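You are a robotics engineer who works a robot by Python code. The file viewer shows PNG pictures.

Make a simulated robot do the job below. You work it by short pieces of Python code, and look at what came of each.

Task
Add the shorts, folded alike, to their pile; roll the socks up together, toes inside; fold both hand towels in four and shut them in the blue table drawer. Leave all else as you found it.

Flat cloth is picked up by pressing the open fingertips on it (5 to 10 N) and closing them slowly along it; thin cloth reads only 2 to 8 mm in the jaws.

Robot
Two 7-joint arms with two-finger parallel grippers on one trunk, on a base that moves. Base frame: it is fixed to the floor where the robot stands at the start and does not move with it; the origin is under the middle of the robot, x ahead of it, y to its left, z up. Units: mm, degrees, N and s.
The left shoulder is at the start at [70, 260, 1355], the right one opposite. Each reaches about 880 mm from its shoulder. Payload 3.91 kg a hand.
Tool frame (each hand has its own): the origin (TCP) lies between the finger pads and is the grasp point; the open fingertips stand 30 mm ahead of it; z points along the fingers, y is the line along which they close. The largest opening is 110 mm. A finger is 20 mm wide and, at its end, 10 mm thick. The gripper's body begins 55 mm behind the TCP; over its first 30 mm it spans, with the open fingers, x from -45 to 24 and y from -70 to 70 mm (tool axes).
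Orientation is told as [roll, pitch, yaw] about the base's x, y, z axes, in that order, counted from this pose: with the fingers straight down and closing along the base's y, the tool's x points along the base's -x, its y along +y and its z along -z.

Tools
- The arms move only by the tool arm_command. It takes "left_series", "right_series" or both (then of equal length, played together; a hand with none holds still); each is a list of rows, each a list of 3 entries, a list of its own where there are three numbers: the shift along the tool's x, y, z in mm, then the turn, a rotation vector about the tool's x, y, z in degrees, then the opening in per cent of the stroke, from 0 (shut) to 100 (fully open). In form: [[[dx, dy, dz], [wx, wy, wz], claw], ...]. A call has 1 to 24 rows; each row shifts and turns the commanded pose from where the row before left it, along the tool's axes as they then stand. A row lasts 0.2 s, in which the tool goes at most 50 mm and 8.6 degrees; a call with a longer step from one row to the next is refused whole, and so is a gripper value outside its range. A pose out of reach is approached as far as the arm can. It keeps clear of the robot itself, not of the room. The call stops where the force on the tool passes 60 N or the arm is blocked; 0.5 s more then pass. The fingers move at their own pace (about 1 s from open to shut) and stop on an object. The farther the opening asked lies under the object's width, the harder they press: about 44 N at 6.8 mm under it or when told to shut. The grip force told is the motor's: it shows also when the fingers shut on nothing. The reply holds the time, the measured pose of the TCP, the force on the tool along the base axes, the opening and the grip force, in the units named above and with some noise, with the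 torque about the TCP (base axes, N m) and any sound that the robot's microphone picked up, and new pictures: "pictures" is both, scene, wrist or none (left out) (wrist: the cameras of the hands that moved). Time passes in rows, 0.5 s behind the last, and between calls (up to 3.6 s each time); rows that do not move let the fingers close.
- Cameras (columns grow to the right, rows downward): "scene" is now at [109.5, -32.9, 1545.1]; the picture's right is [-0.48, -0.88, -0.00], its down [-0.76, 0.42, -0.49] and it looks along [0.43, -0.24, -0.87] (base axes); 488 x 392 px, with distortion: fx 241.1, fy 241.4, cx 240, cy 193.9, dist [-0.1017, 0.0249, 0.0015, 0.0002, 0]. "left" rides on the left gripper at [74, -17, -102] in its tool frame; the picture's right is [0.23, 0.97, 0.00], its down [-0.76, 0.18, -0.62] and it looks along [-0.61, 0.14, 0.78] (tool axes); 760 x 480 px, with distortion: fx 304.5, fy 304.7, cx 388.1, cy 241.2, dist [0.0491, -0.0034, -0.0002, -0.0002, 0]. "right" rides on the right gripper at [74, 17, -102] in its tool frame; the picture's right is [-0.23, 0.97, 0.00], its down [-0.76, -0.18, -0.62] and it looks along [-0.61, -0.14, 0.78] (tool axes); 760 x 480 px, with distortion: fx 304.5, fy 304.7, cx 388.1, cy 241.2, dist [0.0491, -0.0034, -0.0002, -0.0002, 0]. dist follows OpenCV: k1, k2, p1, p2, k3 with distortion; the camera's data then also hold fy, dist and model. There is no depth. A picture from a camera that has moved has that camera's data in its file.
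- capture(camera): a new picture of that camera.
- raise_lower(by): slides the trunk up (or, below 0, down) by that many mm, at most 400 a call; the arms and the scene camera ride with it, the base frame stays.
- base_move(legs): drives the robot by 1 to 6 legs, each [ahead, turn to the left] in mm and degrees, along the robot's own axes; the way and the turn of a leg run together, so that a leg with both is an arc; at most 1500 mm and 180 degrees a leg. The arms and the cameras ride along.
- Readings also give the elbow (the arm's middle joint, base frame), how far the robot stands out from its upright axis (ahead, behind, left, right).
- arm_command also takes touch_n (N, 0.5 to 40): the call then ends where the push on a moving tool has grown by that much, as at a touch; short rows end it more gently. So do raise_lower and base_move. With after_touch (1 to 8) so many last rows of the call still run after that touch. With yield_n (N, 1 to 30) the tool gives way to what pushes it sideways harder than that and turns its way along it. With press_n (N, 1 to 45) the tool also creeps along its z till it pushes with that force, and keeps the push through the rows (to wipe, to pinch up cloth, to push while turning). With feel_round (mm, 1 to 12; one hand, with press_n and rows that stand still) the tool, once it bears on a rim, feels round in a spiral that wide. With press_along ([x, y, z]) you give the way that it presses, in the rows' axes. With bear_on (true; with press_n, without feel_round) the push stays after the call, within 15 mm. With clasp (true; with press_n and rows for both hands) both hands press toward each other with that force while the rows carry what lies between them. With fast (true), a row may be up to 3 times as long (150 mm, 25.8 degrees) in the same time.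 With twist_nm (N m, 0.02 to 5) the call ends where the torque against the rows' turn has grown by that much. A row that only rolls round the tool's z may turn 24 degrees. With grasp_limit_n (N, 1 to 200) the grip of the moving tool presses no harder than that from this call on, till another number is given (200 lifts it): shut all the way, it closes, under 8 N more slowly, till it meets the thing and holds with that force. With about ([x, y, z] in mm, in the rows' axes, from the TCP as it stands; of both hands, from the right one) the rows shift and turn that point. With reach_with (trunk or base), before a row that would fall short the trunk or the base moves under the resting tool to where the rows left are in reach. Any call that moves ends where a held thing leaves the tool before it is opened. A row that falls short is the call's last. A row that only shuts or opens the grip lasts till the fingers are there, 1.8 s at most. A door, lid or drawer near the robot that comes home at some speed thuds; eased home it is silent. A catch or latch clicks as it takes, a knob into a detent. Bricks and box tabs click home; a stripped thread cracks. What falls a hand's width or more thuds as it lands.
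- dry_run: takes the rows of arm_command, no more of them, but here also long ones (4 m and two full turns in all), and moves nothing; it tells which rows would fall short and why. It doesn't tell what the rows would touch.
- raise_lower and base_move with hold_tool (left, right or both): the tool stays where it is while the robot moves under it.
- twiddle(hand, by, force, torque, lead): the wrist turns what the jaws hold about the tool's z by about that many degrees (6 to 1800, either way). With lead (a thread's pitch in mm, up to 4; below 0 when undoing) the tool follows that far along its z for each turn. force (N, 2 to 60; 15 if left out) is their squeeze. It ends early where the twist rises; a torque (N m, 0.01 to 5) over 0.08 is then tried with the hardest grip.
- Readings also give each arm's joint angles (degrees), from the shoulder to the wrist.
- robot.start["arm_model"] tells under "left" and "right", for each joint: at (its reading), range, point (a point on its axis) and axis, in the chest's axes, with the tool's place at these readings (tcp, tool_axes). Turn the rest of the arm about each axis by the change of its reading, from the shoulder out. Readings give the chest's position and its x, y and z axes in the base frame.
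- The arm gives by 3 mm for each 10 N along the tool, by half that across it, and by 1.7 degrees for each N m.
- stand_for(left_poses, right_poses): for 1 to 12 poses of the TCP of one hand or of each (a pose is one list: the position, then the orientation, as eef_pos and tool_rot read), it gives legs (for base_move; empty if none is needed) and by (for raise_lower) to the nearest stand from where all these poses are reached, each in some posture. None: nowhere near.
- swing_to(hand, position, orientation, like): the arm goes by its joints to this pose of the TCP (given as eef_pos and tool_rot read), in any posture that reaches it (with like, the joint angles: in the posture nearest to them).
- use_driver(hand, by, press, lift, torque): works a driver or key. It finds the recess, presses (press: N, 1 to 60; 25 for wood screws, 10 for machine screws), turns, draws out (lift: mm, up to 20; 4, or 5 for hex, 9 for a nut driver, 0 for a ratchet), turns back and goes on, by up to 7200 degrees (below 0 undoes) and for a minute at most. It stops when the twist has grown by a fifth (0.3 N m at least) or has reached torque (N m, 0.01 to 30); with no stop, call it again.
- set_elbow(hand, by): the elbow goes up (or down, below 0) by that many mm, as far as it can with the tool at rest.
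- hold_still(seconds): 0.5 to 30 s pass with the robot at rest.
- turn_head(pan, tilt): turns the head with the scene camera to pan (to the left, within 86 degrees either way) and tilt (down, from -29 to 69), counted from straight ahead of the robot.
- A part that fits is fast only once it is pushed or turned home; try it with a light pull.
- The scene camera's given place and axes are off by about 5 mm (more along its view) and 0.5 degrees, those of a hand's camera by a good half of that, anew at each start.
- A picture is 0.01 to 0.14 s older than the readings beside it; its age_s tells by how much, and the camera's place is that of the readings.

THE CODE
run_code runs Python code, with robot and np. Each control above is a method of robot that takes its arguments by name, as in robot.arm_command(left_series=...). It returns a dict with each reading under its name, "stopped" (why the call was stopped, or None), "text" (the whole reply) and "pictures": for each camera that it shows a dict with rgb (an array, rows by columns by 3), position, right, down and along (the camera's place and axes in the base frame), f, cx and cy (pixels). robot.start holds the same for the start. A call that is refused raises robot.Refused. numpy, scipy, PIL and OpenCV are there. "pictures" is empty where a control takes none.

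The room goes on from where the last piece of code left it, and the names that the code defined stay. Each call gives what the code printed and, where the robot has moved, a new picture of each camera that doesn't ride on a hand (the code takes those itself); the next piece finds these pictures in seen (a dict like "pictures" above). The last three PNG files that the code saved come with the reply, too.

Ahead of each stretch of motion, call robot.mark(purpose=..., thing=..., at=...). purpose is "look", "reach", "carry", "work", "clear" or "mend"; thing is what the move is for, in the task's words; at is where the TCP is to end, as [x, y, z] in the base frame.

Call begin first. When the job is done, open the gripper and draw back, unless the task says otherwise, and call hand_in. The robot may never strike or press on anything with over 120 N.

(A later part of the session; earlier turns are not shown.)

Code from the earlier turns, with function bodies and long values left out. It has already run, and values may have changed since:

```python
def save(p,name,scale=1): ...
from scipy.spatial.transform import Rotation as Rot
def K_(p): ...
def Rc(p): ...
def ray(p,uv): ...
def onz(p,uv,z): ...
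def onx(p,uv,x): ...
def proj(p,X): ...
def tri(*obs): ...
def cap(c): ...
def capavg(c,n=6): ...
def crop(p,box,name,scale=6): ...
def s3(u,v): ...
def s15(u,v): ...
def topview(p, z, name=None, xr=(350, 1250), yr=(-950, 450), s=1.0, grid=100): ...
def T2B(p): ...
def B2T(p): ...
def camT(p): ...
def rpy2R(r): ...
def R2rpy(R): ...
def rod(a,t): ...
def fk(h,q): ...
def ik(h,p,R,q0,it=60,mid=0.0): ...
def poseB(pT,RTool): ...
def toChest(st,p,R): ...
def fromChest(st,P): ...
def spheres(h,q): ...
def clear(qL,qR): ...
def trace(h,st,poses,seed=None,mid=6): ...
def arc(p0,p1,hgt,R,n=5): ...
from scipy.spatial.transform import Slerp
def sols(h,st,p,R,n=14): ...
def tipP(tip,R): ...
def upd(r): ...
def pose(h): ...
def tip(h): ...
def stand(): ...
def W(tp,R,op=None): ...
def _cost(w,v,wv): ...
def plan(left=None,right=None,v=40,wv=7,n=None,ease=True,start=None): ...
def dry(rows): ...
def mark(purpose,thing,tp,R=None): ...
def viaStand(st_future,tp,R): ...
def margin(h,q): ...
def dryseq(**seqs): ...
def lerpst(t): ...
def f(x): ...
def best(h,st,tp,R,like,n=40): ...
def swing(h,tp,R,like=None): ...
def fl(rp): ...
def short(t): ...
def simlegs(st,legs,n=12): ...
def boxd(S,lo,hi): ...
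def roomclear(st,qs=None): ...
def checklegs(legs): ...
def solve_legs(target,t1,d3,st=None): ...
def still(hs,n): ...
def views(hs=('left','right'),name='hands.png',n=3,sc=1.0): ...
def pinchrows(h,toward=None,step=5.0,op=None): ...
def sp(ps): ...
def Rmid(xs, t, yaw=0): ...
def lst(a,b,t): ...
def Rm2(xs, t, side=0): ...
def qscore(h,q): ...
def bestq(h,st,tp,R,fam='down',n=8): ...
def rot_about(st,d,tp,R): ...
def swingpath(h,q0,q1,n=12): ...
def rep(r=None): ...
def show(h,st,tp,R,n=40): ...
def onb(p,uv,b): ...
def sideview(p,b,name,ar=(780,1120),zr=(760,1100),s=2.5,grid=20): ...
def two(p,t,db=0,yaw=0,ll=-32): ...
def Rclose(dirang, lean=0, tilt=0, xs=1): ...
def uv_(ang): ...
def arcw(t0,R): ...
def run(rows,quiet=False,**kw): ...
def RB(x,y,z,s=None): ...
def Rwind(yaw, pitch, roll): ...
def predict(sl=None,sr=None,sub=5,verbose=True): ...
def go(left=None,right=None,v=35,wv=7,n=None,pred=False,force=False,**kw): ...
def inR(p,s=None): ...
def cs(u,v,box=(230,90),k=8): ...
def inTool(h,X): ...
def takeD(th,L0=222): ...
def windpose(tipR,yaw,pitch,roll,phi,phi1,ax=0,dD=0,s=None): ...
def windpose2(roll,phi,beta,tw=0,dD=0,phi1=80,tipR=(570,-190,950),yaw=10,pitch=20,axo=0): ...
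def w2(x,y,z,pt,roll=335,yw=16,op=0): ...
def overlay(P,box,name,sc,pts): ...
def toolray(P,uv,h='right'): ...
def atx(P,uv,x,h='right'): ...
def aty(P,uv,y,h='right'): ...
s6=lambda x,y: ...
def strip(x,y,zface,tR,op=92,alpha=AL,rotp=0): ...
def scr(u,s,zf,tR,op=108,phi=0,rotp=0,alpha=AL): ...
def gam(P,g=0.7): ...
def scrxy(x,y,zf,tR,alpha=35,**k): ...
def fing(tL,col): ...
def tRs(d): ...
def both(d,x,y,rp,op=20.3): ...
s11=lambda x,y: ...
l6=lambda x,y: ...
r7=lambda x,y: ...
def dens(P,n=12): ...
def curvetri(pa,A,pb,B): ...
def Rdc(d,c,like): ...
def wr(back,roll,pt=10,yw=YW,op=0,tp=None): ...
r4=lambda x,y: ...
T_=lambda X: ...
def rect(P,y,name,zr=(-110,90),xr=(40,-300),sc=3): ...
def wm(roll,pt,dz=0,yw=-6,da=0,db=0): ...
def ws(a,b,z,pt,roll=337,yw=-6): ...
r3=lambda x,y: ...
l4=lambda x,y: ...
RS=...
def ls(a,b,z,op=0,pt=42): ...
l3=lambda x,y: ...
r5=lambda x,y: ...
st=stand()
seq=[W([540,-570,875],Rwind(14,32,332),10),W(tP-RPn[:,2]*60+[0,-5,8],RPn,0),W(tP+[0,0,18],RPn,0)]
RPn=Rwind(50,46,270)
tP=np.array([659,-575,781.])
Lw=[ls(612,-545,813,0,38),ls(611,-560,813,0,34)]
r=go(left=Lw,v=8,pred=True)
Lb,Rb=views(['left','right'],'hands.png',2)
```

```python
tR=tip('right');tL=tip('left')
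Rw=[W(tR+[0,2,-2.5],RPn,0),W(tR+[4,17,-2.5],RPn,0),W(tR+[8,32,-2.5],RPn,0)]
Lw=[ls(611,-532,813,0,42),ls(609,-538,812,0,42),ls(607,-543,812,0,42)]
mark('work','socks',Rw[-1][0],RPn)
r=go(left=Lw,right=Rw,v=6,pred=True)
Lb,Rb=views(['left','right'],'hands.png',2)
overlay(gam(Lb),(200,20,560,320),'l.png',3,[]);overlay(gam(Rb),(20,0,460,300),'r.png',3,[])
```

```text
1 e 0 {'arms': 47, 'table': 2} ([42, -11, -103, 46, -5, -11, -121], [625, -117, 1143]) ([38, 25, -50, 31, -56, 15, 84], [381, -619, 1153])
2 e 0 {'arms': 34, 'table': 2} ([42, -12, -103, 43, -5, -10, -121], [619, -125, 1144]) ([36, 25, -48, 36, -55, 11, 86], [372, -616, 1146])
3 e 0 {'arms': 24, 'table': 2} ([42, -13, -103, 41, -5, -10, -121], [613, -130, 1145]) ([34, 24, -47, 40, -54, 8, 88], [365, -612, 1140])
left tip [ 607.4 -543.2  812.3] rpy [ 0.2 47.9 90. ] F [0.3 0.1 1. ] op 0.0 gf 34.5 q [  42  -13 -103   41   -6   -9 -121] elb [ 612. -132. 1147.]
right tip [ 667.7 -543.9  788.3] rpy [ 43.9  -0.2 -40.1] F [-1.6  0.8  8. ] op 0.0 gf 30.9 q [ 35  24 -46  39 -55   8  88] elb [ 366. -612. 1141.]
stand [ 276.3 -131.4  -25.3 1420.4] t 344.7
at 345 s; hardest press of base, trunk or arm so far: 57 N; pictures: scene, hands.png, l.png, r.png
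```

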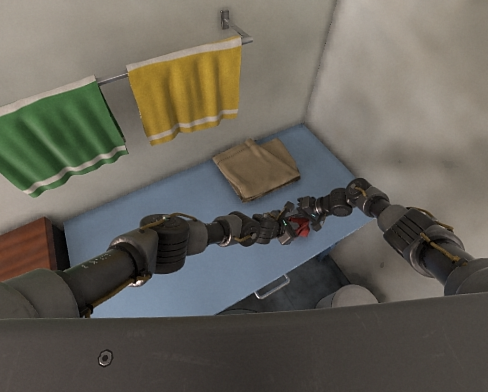

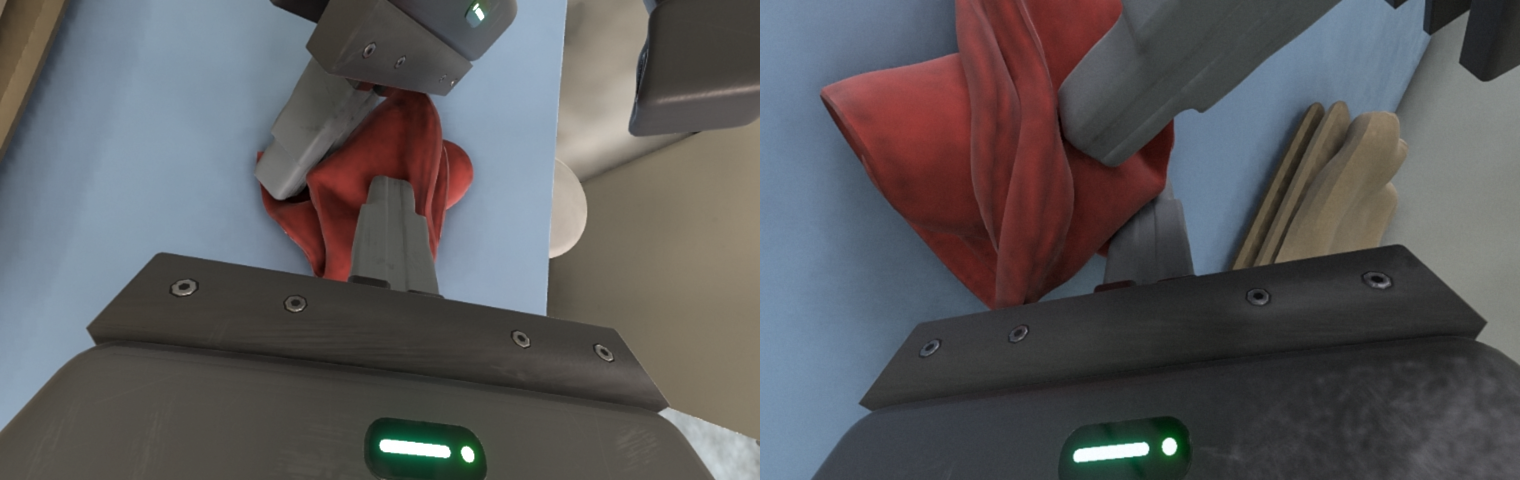

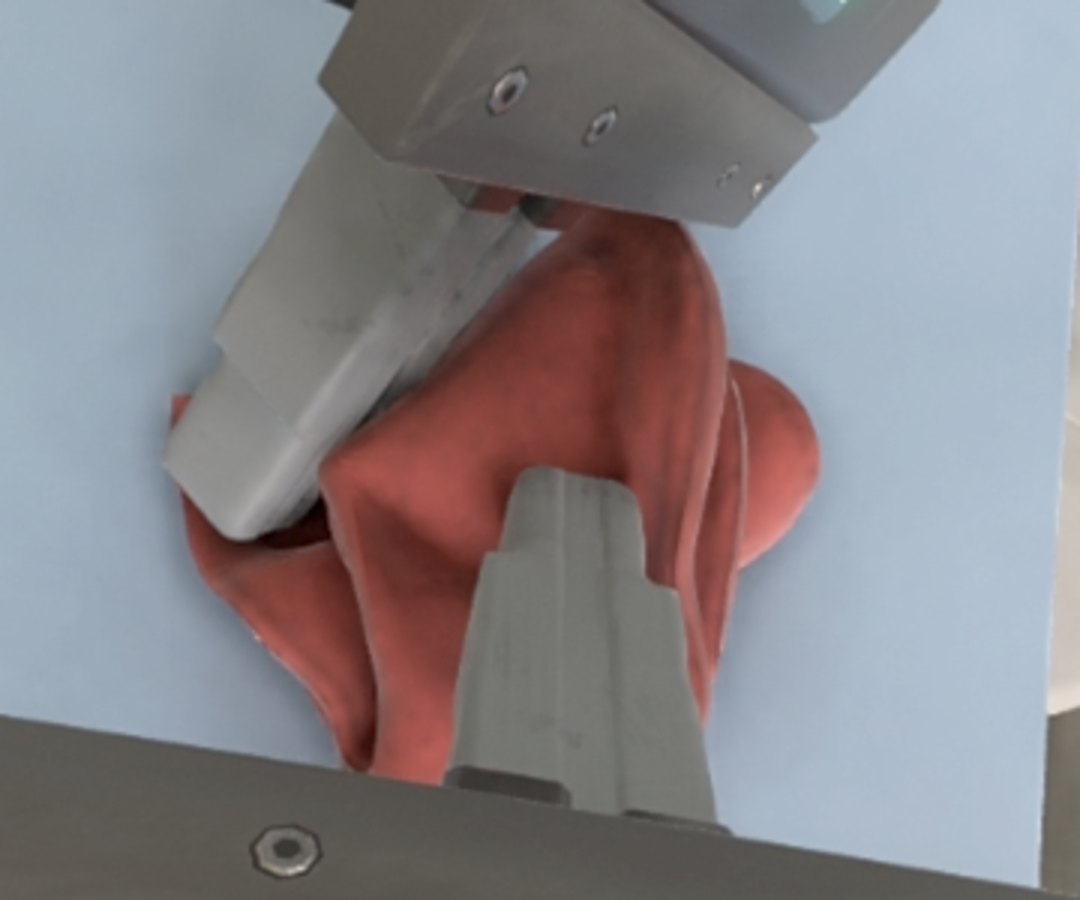

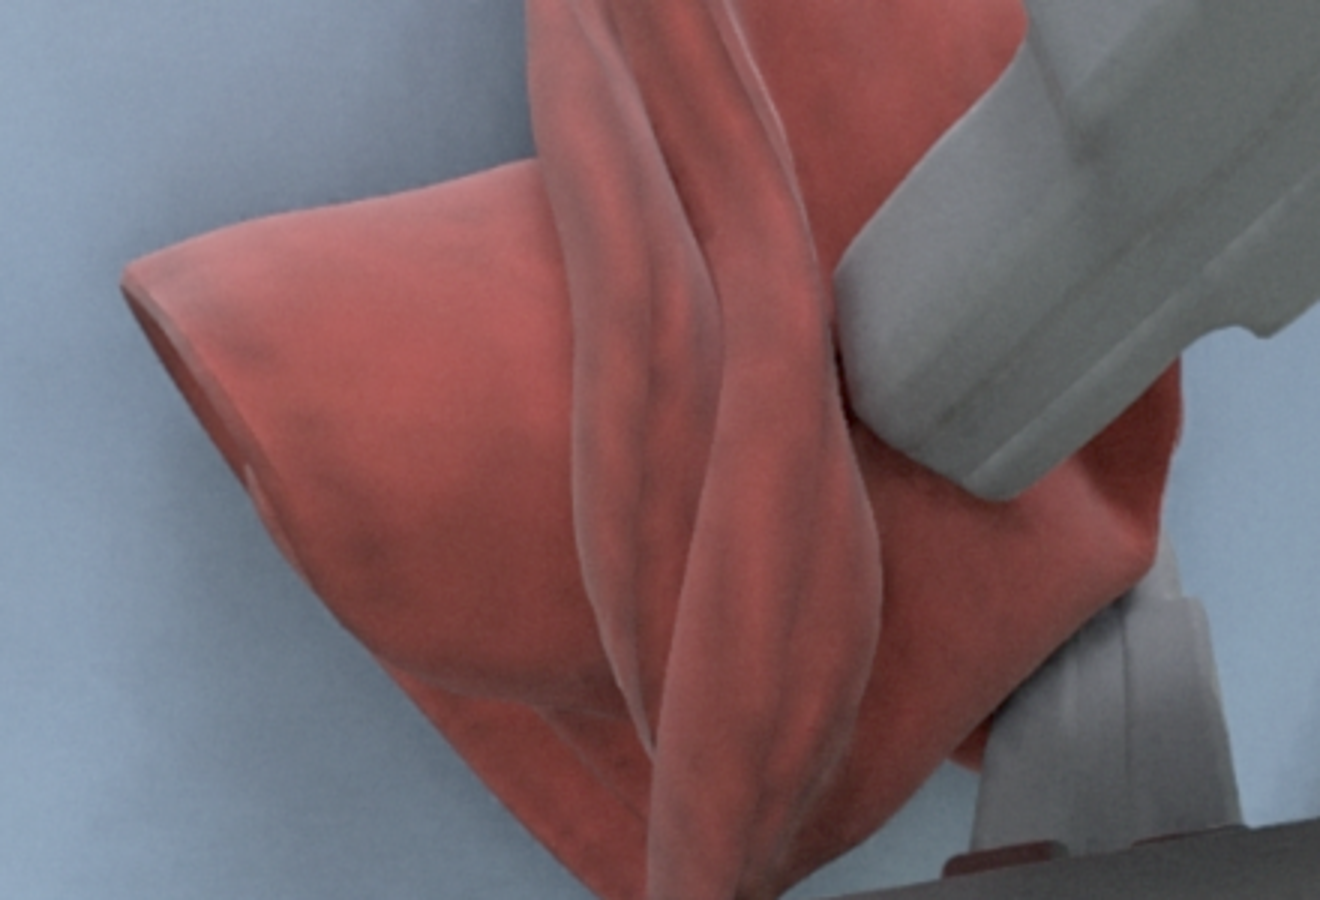

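```python
tR=tip('right')
Rw=[W(tR+[2,-8,1],RPn,0),W(tR+[0,-26,14],RPn,0),W([600,-625,865],Rwind(40,44,290),0),W([520,-600,885],Rwind(14,36,330),10)]
mark('clear','socks',Rw[-1][0],Rw[-1][1])
r=go(right=Rw,v=22,pred=True)
Lb,Rb=views(['left','right'],'hands.png',2)
overlay(gam(Lb),(200,20,560,320),'l.png',3,[]);overlay(gam(Rb),(200,0,480,220),'r.png',4,[])
```

```text
1 e 0 {'arms': 23, 'table': 4} ([36, 24, -47, 37, -55, 10, 87], [373, -614, 1145])
2 e 0 {'arms': 31, 'table': 8} ([37, 26, -47, 37, -57, 10, 87], [371, -625, 1153])
3 e 0 {'arms': 37, 'table': 27} ([19, 40, -24, 68, -61, 1, 121], [240, -658, 1146])
4 e 0 {'arms': 84, 'table': 27} ([-17, 31, 6, 98, -46, -9, 170], [85, -548, 1103])
left tip [ 607.6 -543.4  812. ] rpy [ 0.2 47.9 90.1] F [0.5 0.1 1.1] op 0.0 gf 34.0 q [  42  -13 -103   41   -6   -9 -121] elb [ 612. -131. 1146.]
right tip [ 518.7 -599.1  883.1] rpy [  33.8   44.4 -122. ] F [-1.   3.6  0.1] op 9.4 gf 0.1 q [-17  31   6  98 -47 -10 170] elb [  85. -548. 1102.]
stand [ 276.3 -131.4  -25.3 1419.9] t 348.6
at 349 s; hardest press of base, trunk or arm so far: 57 N; pictures: scene, hands.png, l.png, r.png
```

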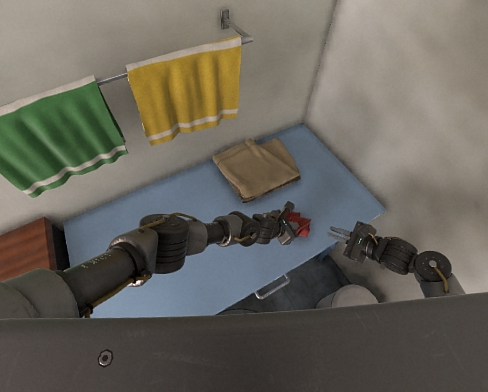

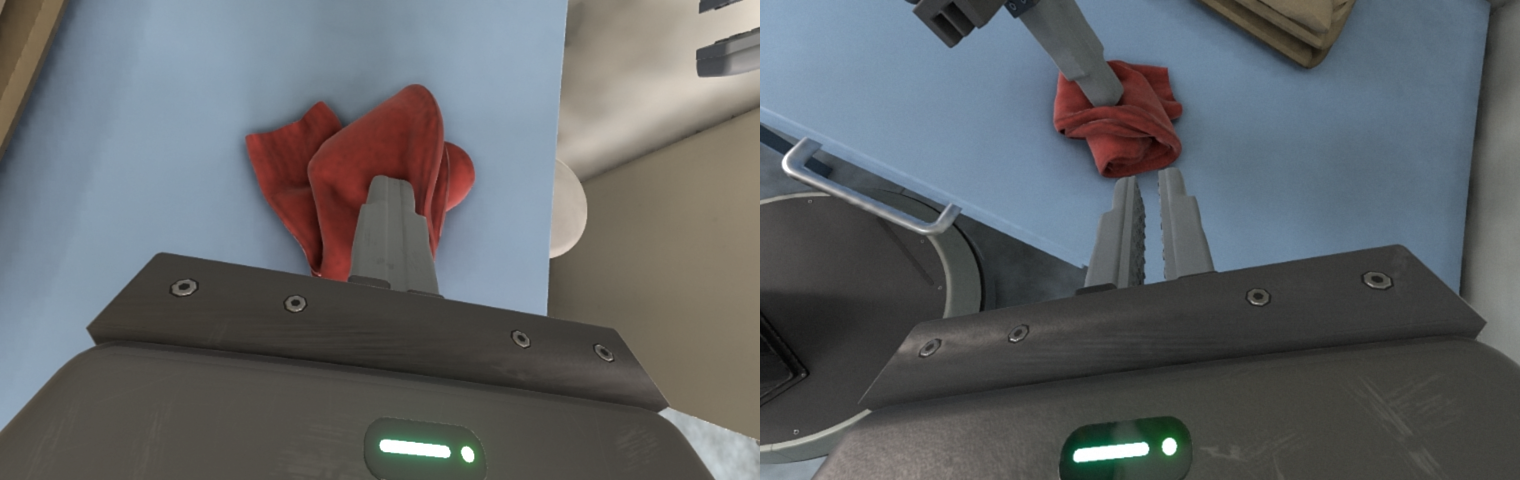

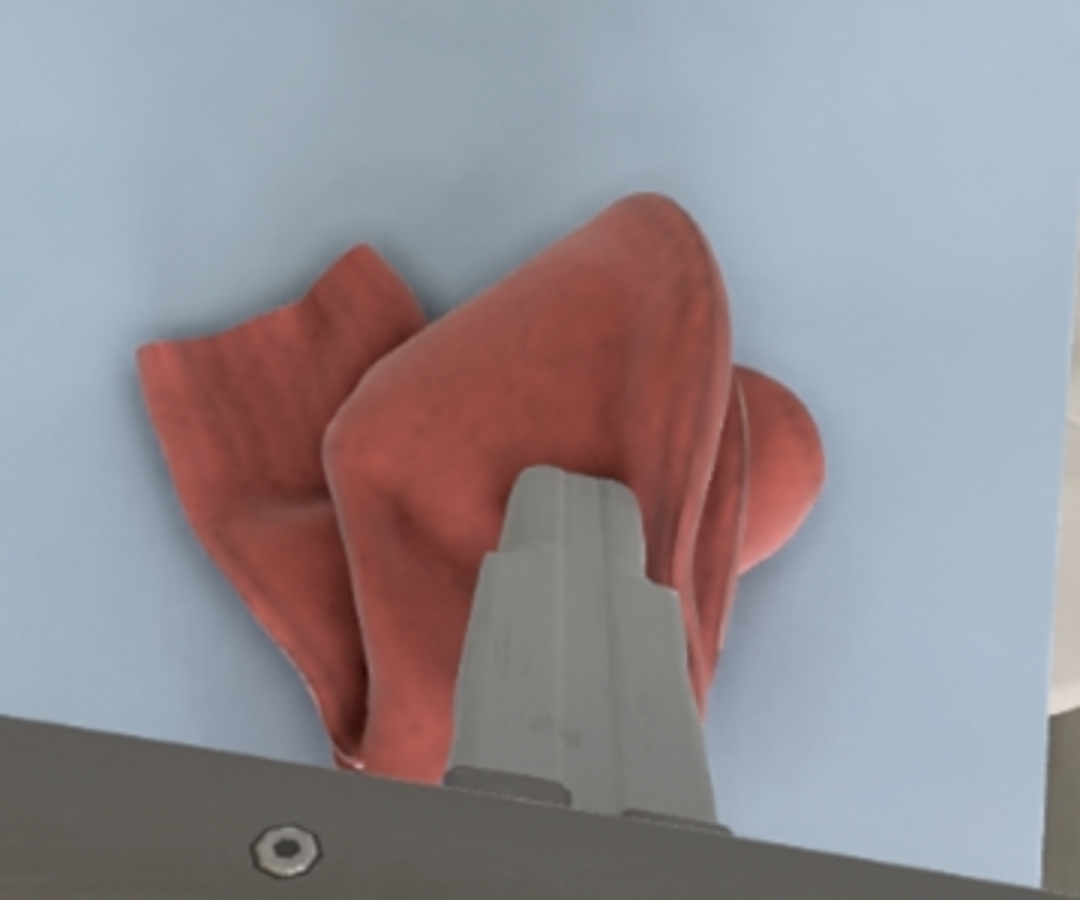

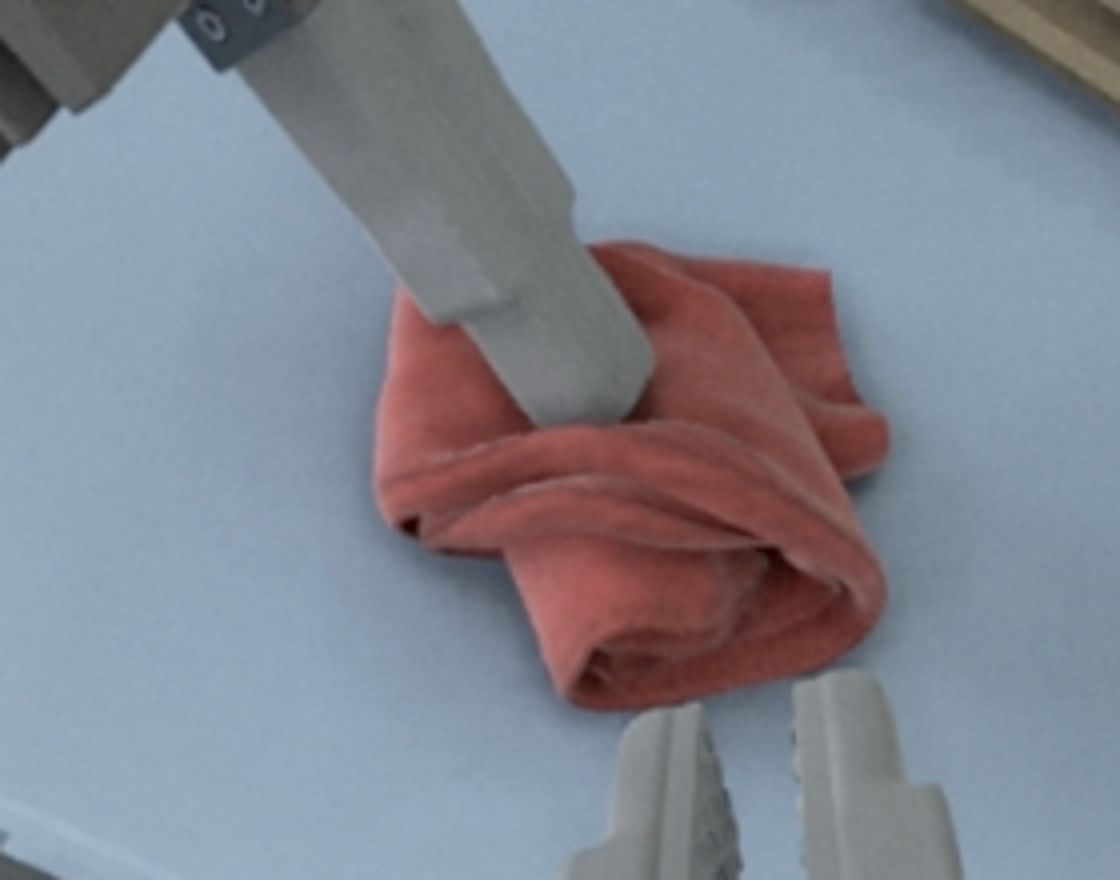

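```python
Lw=[ls(607,-540,835,0),ls(605,-500,885,30,46),ls(600,-440,925,50,50)]
mark('clear','socks',Lw[-1][0],Lw[-1][1])
r=go(left=Lw,v=25)
Lb,Rb=views(['left','right'],'hands.png',4);S=camT(capavg('scene',12))
topview(gam(Lb),800,'l.png',(530,710),(-640,-450),5,20);topview(gam(S),800,'top.png',(530,710),(-640,-450),5,20);overlay(gam(Rb),(250,20,470,200),'r.png',5,[])
```

```text
left tip [ 600.6 -439.1  924.4] rpy [-0.3 40.  89.9] F [ 0.7 -0.   0.6] op 49.7 gf 0.1 q [  52    8  -97   93  -27  -40 -105] elb [ 724.  -34. 1183.]
right tip [ 518.9 -599.2  883.1] rpy [  33.9   44.4 -121.9] F [-0.9  3.4  0. ] op 9.4 gf 0.1 q [-16  31   6  98 -47 -10 170] elb [  85. -549. 1102.]
stand [ 276.3 -131.4  -25.3 1419.9] t 350.7
at 351 s; hardest press of base, trunk or arm so far: 57 N; pictures: scene, l.png, top.png, r.png
```

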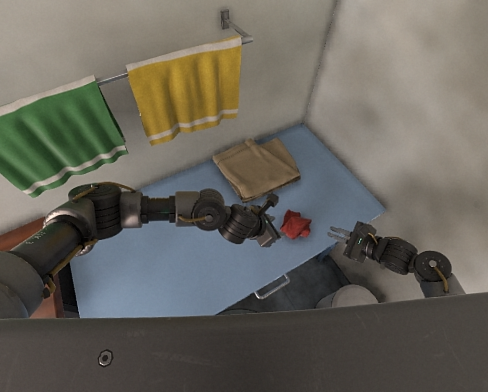

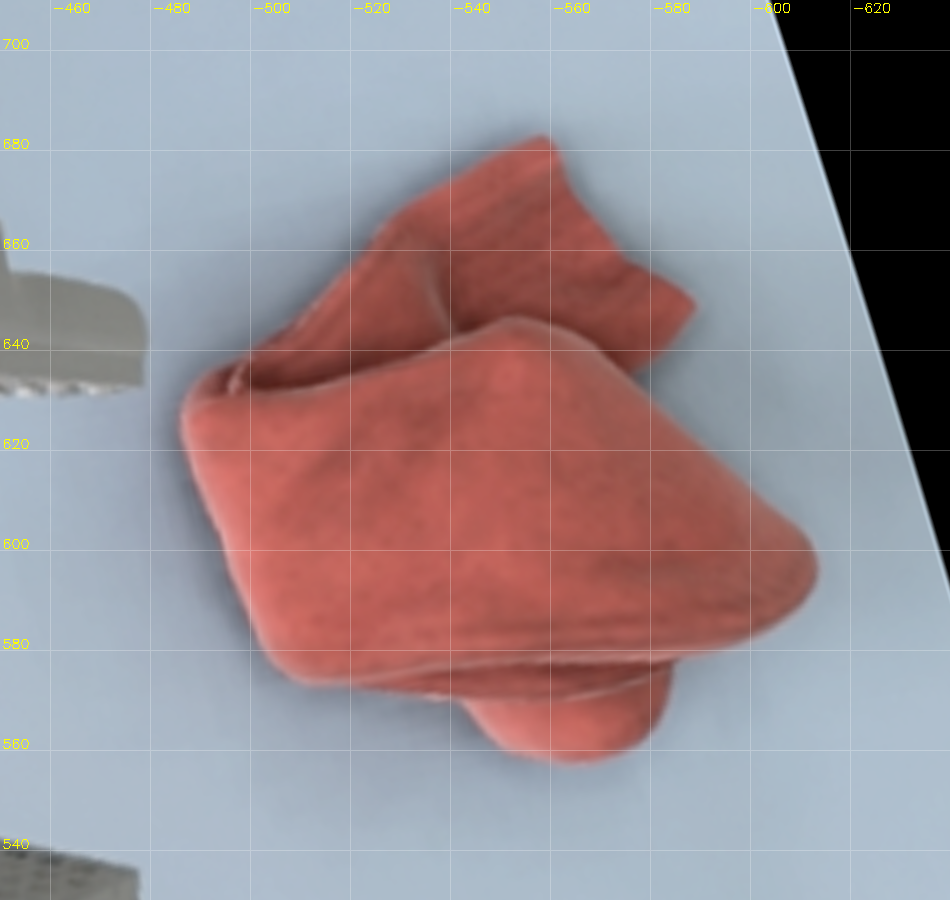

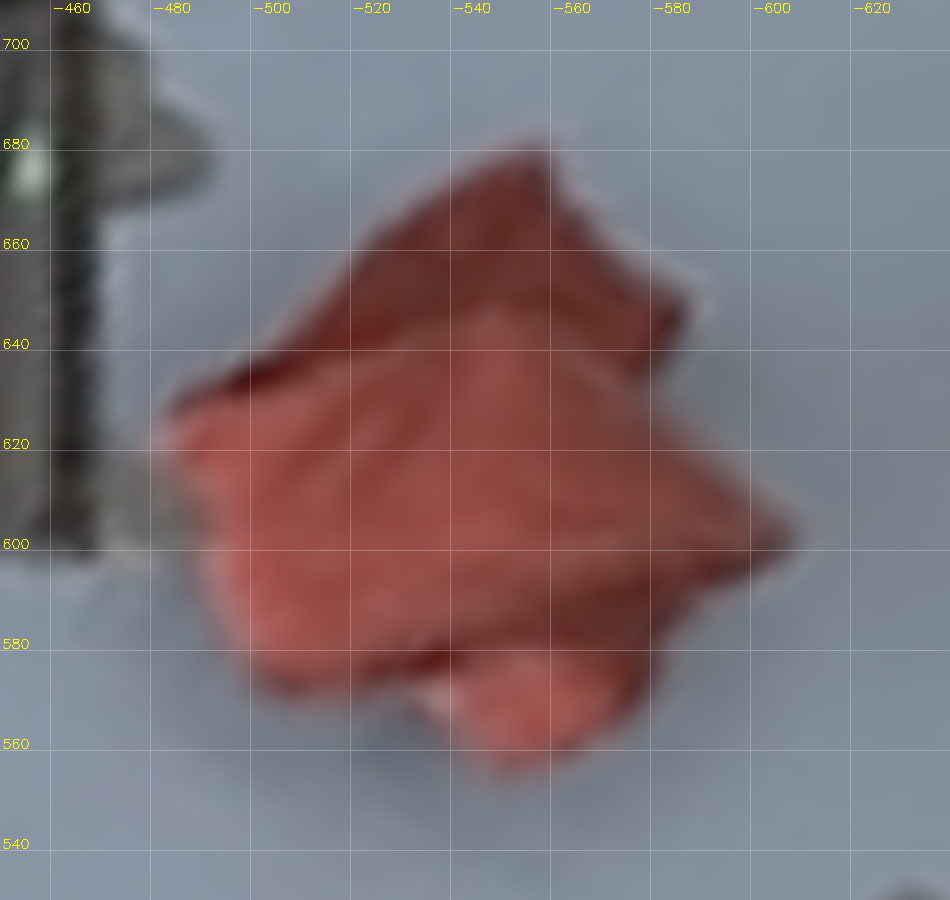

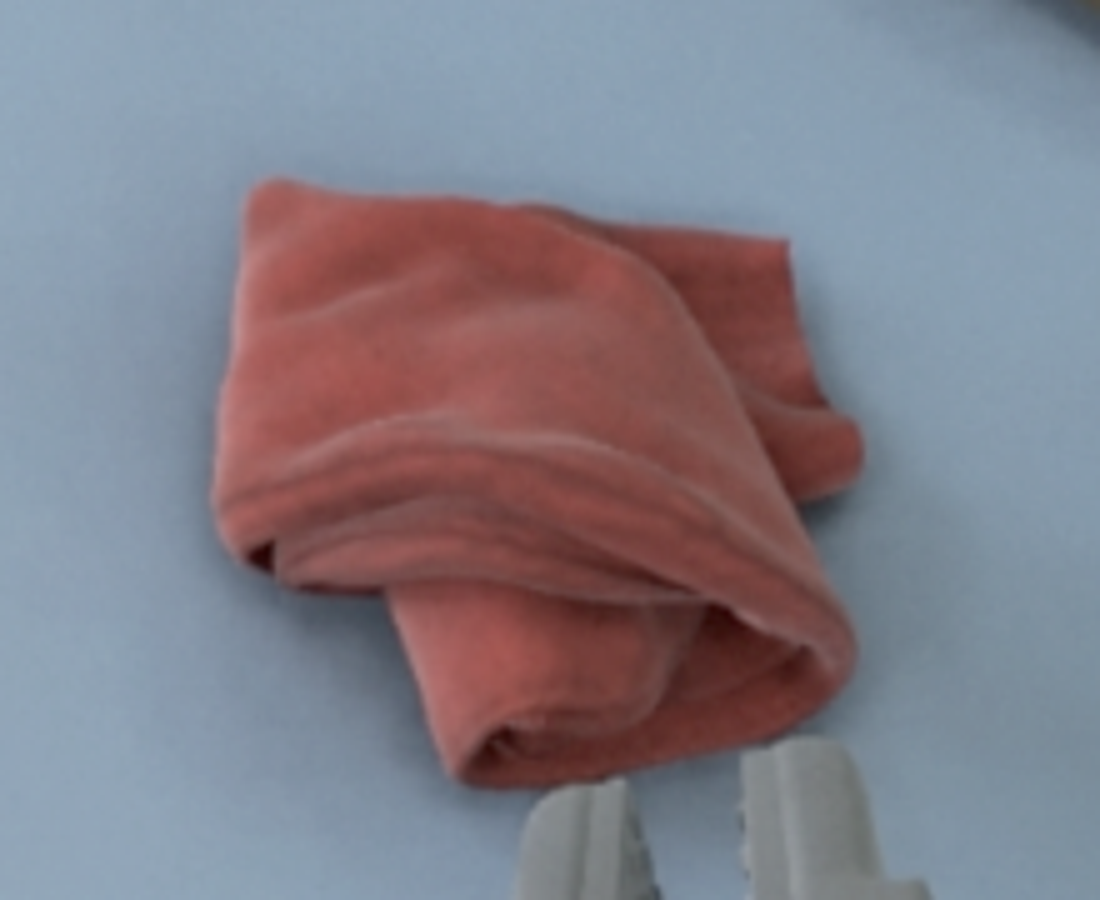

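```python
r5=lambda x,y:(250+x/5-.5,20+y/5-.5)
for nm,uv,zs in(('coreNL',(455,770),(785,795,805)),('coreL far',(388,590),(795,805)),('coreTop',(560,725),(805,815,825)),('toe',(690,640),(795,805,815)),('bot',(600,780),(783,790)),('heel',(855,660),(795,805)),('topNear',(560,595),(815,825,835)),('LW',(225,520),(790,800))):
    print(nm,[onz(Rb,r5(*uv),z).round().tolist() for z in zs])
save(gam(Lb),'l.png',1.5)
```

```text
coreNL [[563.0, -560.0, 785.0], [558.0, -561.0, 795.0], [553.0, -563.0, 805.0]]
coreL far [[581.0, -539.0, 795.0], [575.0, -541.0, 805.0]]
coreTop [[569.0, -573.0, 805.0], [563.0, -574.0, 815.0], [558.0, -575.0, 825.0]]
toe [[599.0, -585.0, 795.0], [593.0, -585.0, 805.0], [586.0, -586.0, 815.0]]
bot [[575.0, -582.0, 783.0], [571.0, -582.0, 790.0]]
heel [[612.0, -611.0, 795.0], [604.0, -611.0, 805.0]]
topNear [[582.0, -565.0, 815.0], [576.0, -567.0, 825.0], [570.0, -568.0, 835.0]]
LW [[581.0, -510.0, 790.0], [575.0, -514.0, 800.0]]
at 351 s; hardest press of base, trunk or arm so far: 57 N; pictures: l.png
```

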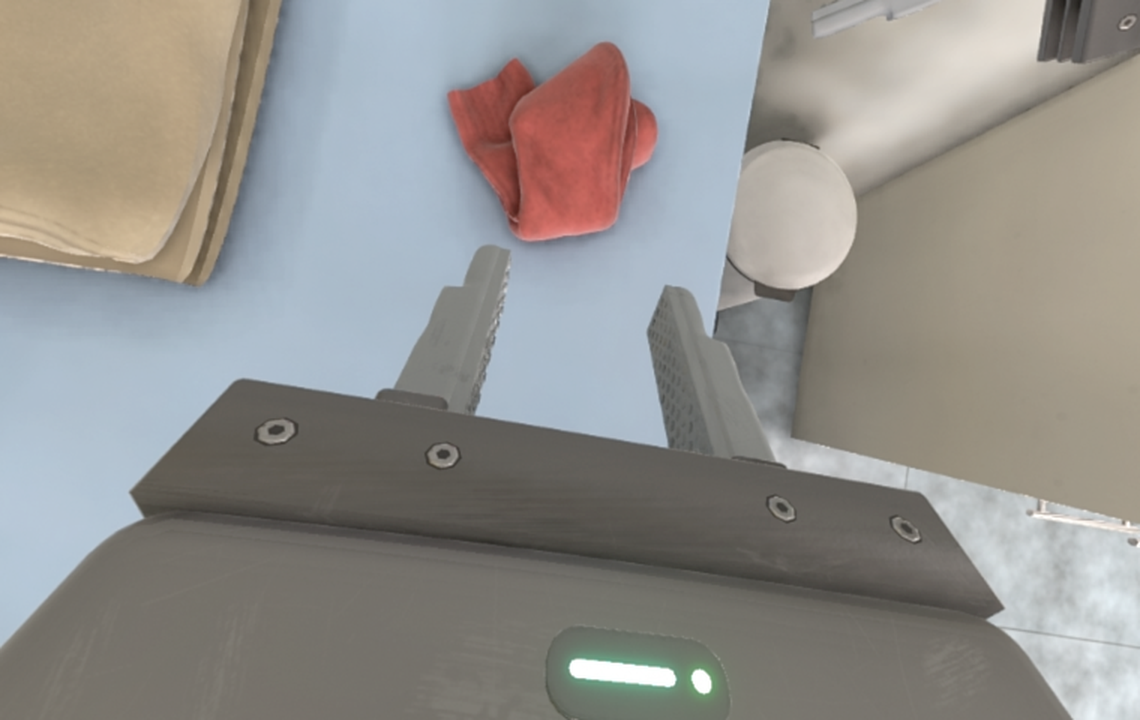

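```python
Rb0=Rb;st=stand()
O=np.array([558,-561,0.]);U=np.array([np.cos(np.radians(42)),np.sin(np.radians(42)),0]);V=np.array([U[1],-U[0],0])
UV=lambda u,v,z:O+U*u+V*v+[0,0,z]
toUV=lambda X:np.array([(np.array(X)-O)@U,(np.array(X)-O)@V,X[2]]).round()
Rw=[W([515,-602,888],Rwind(20,32,250),20),W([518,-608,885],Rwind(28,27,160),32),W([524,-612,872],Rwind(36,22,75),44),W(UV(-42,22,838),Rwind(42,18,10),52),W(UV(-32,21,815),Rwind(42,18,0),52)]
def lp(u,v,z,op=0,yw=-66,pt=46): return W(UV(u,v,z),Rwind(yw,pt,-180+180),op)
RLp=Rdc((np.cos(np.radians(46))*np.cos(np.radians(-72)),np.cos(np.radians(46))*np.sin(np.radians(-72)),-np.sin(np.radians(46))),(np.cos(np.radians(18)),np.sin(np.radians(18)),0),pose('left')[1])
tL=tip('left');tE=UV(74,-14,850)
Lw=[W(tL+(tE-tL)*f,Slerp([0,1],Rot.from_matrix([pose('left')[1],RLp]))(f).as_matrix(),50*(1-f)) for f in(.2,.45,.7,.9,1)]
WMAX=22;rows=plan(left=Lw,right=Rw,v=30,wv=18);WMAX=8.5
predict([(st,w[0],w[1]) for w in Lw+[W(UV(74,-8,795),RLp),W(UV(34,-10,795),RLp)]],[(st,w[0],w[1]) for w in Rw+[W(UV(30,21,797),Rw[-1][1])]*2])
txt=dry(rows);print(len(rows['left']),short(txt))
if 'every' in txt:
    mark('mend','socks',Rw[-1][0],Rw[-1][1])
    r=run(rows,fast=True)
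    Lb,Rb=views(['left','right'],'hands.png',4)
    overlay(gam(Rb),(240,40,520,260),'r.png',5,[]);overlay(gam(Lb),(200,0,560,260),'l.png',3,[])
```

```text
1 e 0 {} ([50, 6, -98, 89, -22, -42, -107], [713, -43, 1171]) ([-15, 43, -8, 95, -35, 5, 93], [79, -607, 1142])
2 e 0 {} ([47, 3, -99, 84, -16, -43, -108], [695, -54, 1159]) ([-5, 53, -30, 86, -24, 22, 6], [109, -663, 1177])
3 e 0 {'table': 66} ([45, 0, -101, 78, -9, -43, -109], [675, -68, 1149]) ([12, 55, -56, 73, -13, 40, -76], [161, -690, 1189])
4 e 0 {'table': 38} ([43, -3, -102, 72, -5, -42, -110], [657, -81, 1142]) ([24, 47, -79, 54, 2, 56, -133], [229, -678, 1166])
5 e 0 {'table': 24} ([42, -5, -103, 69, -3, -42, -110], [647, -88, 1139]) ([25, 42, -81, 46, 6, 59, -141], [248, -659, 1147])
6 e 0 {'arms': 41, 'table': 6} ([38, -10, -106, 52, 2, -31, -111], [610, -107, 1127]) ([27, 34, -82, 42, 6, 56, -141], [284, -631, 1127])
7 e 0 {'arms': 15, 'table': 6} ([36, -16, -106, 45, 2, -31, -111], [578, -133, 1129]) ([27, 34, -82, 42, 6, 56, -141], [284, -631, 1127])
21 every row is in reach
left tip [ 603.1 -501.3  849.6] rpy [-1.000e-01  4.400e+01  1.079e+02] F [0.3 0.  0.7] op 0.0 gf 30.1 q [  42   -5 -103   68   -3  -42 -110] elb [ 645.  -89. 1139.]
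right tip [ 548.4 -597.7  815.3] rpy [   1.5   72.2 -136.5] F [-1.2  4.9  1.1] op 50.8 gf 0.1 q [  25   41  -82   46    7   59 -141] elb [ 248. -658. 1146.]
stand [ 276.3 -131.4  -25.3 1419.9] t 355.3
at 355 s; hardest press of base, trunk or arm so far: 57 N; pictures: scene, hands.png, r.png, l.png
```

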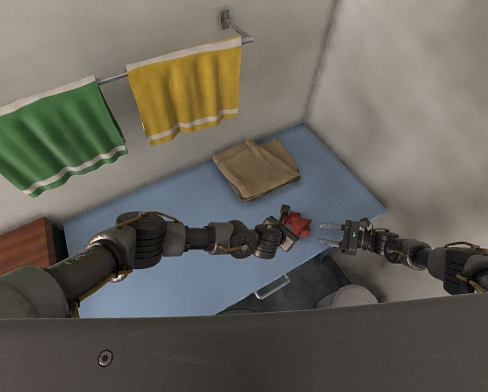

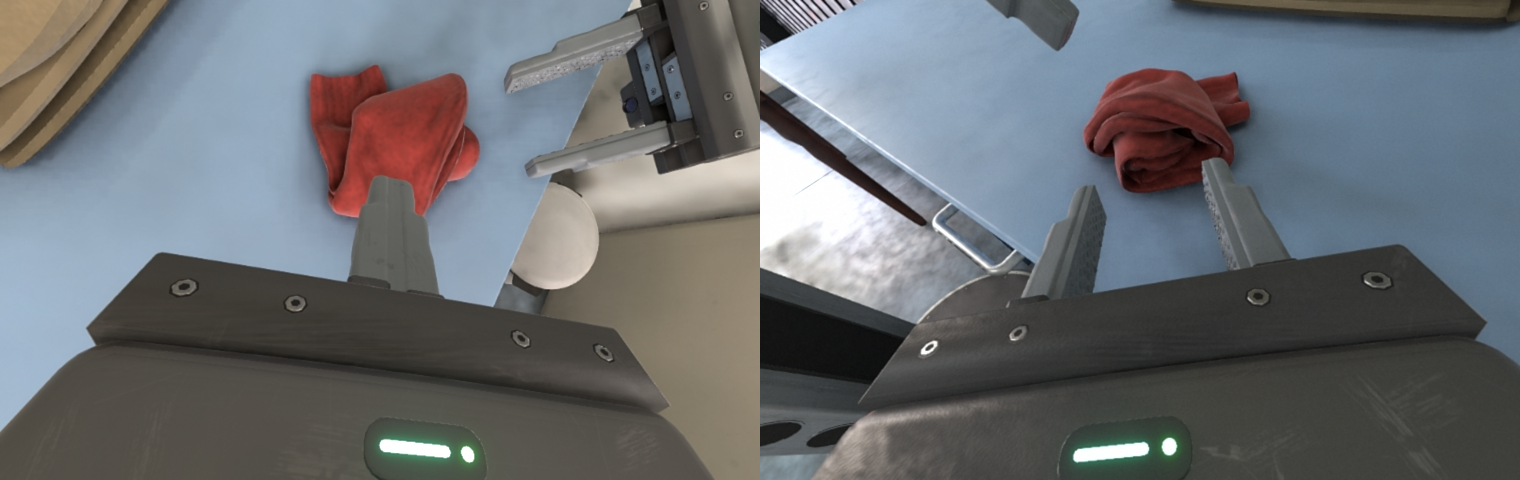

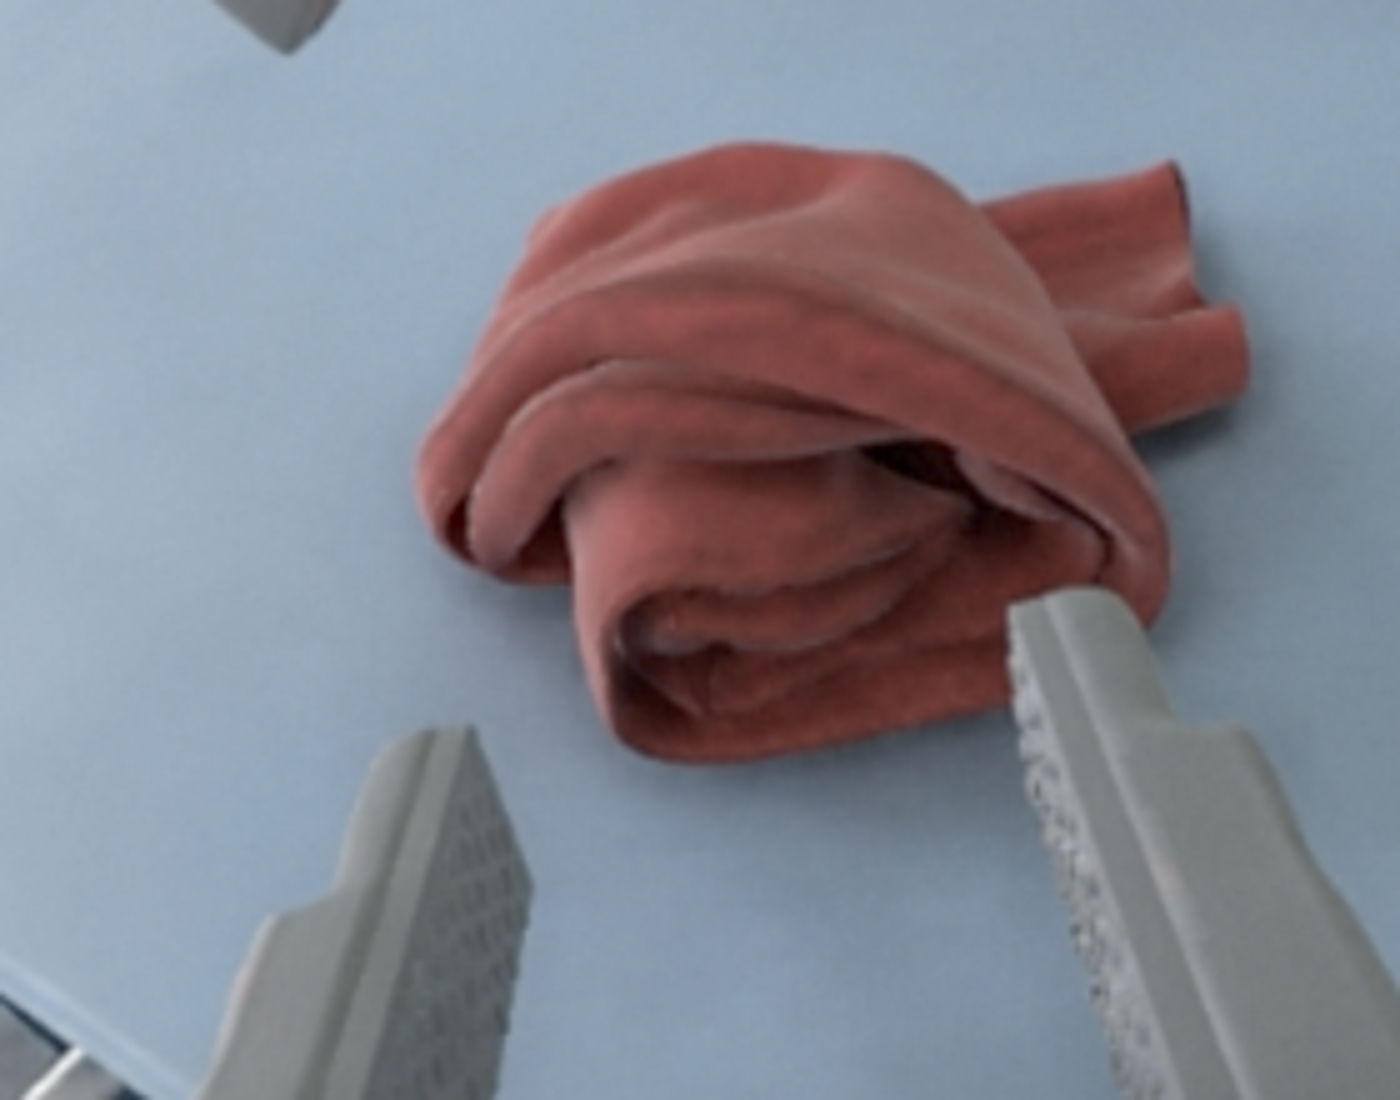

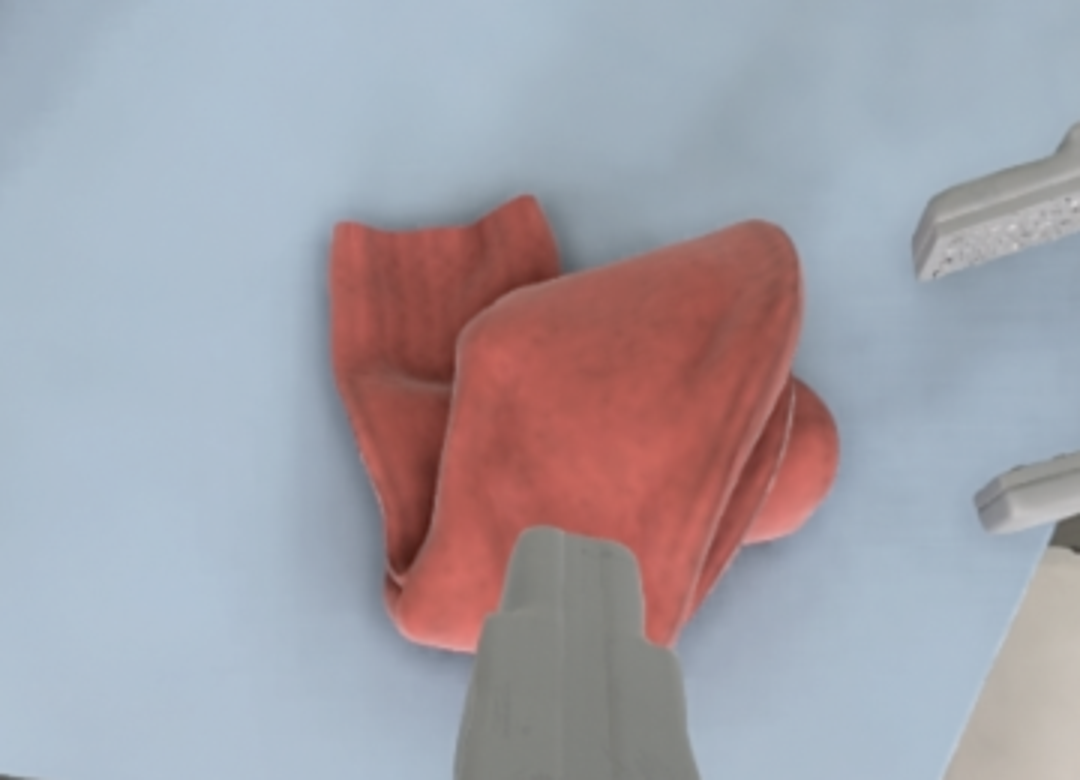

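```python
n5=lambda x,y:(240+x/5-.5,40+y/5-.5);o5=lambda x,y:(250+x/5-.5,20+y/5-.5);l3=lambda x,y:(200+x/3-.5,y/3-.5)
def ct(pa,A,pb,B):
    B=dens(B)
    for a in A:
        res=[tri((pa,a),(pb,b)) for b in B];k=int(np.argmin([r[1][0] for r in res]));print(np.round(a),toUV(res[k][0]),res[k][1][0],round(k/12,1))
print('core near edge');ct(Lb,[l3(*p) for p in((775,540),(815,505),(838,460),(825,410),(793,378))],Rb,[n5(*p) for p in((650,755),(612,700),(615,630),(670,590),(760,595),(850,565),(920,535))])
print('top inner edge');ct(Lb,[l3(*p) for p in((700,600),(745,540),(775,480),(793,400))],Rb,[n5(*p) for p in((480,560),(475,490),(540,400),(620,362),(750,400),(900,432),(1000,470))])
for nm,uv,zs in(('toe tip',(970,510),(790,797,805)),('flap e',(880,610),(790,797)),('flap e2',(750,650),(790,797)),('bottom e',(850,750),(783,)),('bottom e2',(1010,705),(783,)),('RW in',(1105,560),(790,800)),('heel',(1165,560),(795,805)),('roof',(950,445),(805,815,825)),('coreL',(570,500),(800,810)),('LW in',(560,560),(785,795))):
    print(nm,[toUV(onz(Rb,n5(*uv),z)).tolist() for z in zs])
```

```text
core near edge
[458. 180.] [  8.  -1. 789.] 2.4 0.9
[471. 168.] [ -0.   2. 798.] 1.2 1.0
[479. 153.] [ -3.   7. 810.] 0.0 1.9
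[474. 136.] [ -1.  18. 812.] 0.1 3.3
[464. 126.] [  2.  27. 808.] 0.2 4.3
top inner edge
[433. 200.] [ 32. -15. 797.] 0.0 0.0
[448. 180.] [ 25.  -7. 815.] 0.2 1.2
[458. 160.] [ 20.   2. 824.] 0.2 1.8
[464. 133.] [ 15.  15. 830.] 0.0 3.1
toe tip [[29.0, 50.0, 790.0], [21.0, 50.0, 797.0], [11.0, 49.0, 805.0]]
flap e [[14.0, 37.0, 790.0], [7.0, 37.0, 797.0]]
flap e2 [[12.0, 19.0, 790.0], [4.0, 20.0, 797.0]]
bottom e [[-2.0, 30.0, 783.0]]
bottom e2 [[0.0, 50.0, 783.0]]
RW in [[14.0, 65.0, 790.0], [3.0, 63.0, 800.0]]
heel [[7.0, 70.0, 795.0], [-4.0, 68.0, 805.0]]
roof [[23.0, 48.0, 805.0], [10.0, 47.0, 815.0], [-3.0, 46.0, 825.0]]
coreL [[36.0, -1.0, 800.0], [22.0, 2.0, 810.0]]
LW in [[44.0, -7.0, 785.0], [31.0, -4.0, 795.0]]
at 355 s; hardest press of base, trunk or arm so far: 57 N; pictures: none, as the robot has not moved
```

```python
RGc=Rwind(42,21,0)
mark('mend','socks',UV(74,-10,795),RLp)
r=go(left=W(UV(74,-10,812),RLp,0),right=W(UV(-10,17,814),RGc,44),v=18)
r=go(left=W(UV(74,-10,786),RLp,0),n=5,touch_n=5)
mark('mend','socks',UV(24,17,798),RGc)
r=go(right=[W(UV(6,17,804),RGc,44),W(UV(14,17,799.5),RGc,44),W(UV(25,17,798.5),RGc,44)],v=9)
Lb,Rb=views(['left','right'],'hands.png',3)
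overlay(gam(Rb),(240,60,540,280),'r.png',4,[]);overlay(gam(Lb),(220,20,600,300),'l.png',3,[])
```

```text
left tip [ 606.  -504.4  812.4] rpy [-1.000e-01  4.400e+01  1.078e+02] F [ 0.3 -0.1  0.5] op 0.0 gf 29.4 q [  40   -8 -105   58    0  -34 -110] elb [ 623. -100. 1132.]
right tip [ 562.9 -580.7  813.5] rpy [  -0.3   69.  -138.2] F [-1.6  4.5  0.9] op 43.8 gf 0.1 q [  27   43  -84   52    6   51 -141] elb [ 251. -666. 1154.]
stand [ 276.3 -131.4  -25.3 1419.9] t 356.6
STOPPED stopped in row 5 (left hand): the force on the tool changed by as much as was asked; the commanded pose now lies on the row's line, as far along as the tool got
   stopped in row 5 (left hand) : the force on the tool changed by as much as was asked; the commanded pose now lies on the row's line, as far along as the tool got
left tip [ 605.8 -504.7  789.4] rpy [-1.000e-01  4.410e+01  1.079e+02] F [ 0.6 -0.1  1.9] op 0.0 gf 30.6 q [  38  -11 -106   50    2  -30 -111] elb [ 604. -108. 1126.]
right tip [ 562.9 -580.5  813.5] rpy [  -0.2   69.  -138.2] F [-1.6  4.6  0.8] op 43.8 gf 0.1 q [  27   43  -84   52    6   51 -141] elb [ 251. -666. 1154.]
stand [ 276.3 -131.4  -25.3 1419.9] t 358.6
left tip [ 605.7 -504.8  789.4] rpy [-1.000e-01  4.410e+01  1.079e+02] F [0.7 0.3 2. ] op 0.0 gf 30.2 q [  38  -11 -106   50    2  -30 -111] elb [ 604. -108. 1126.]
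right tip [ 587.5 -557.3  798.5] rpy [  -0.2   69.  -138.2] F [-1.3  4.3  1.2] op 43.8 gf 0.1 q [  28   38  -85   48    6   50 -141] elb [ 273. -647. 1139.]
stand [ 276.3 -131.4  -25.3 1419.9] t 360.0
at 360 s; hardest press of base, trunk or arm so far: 57 N; pictures: scene, hands.png, r.png, l.png
```

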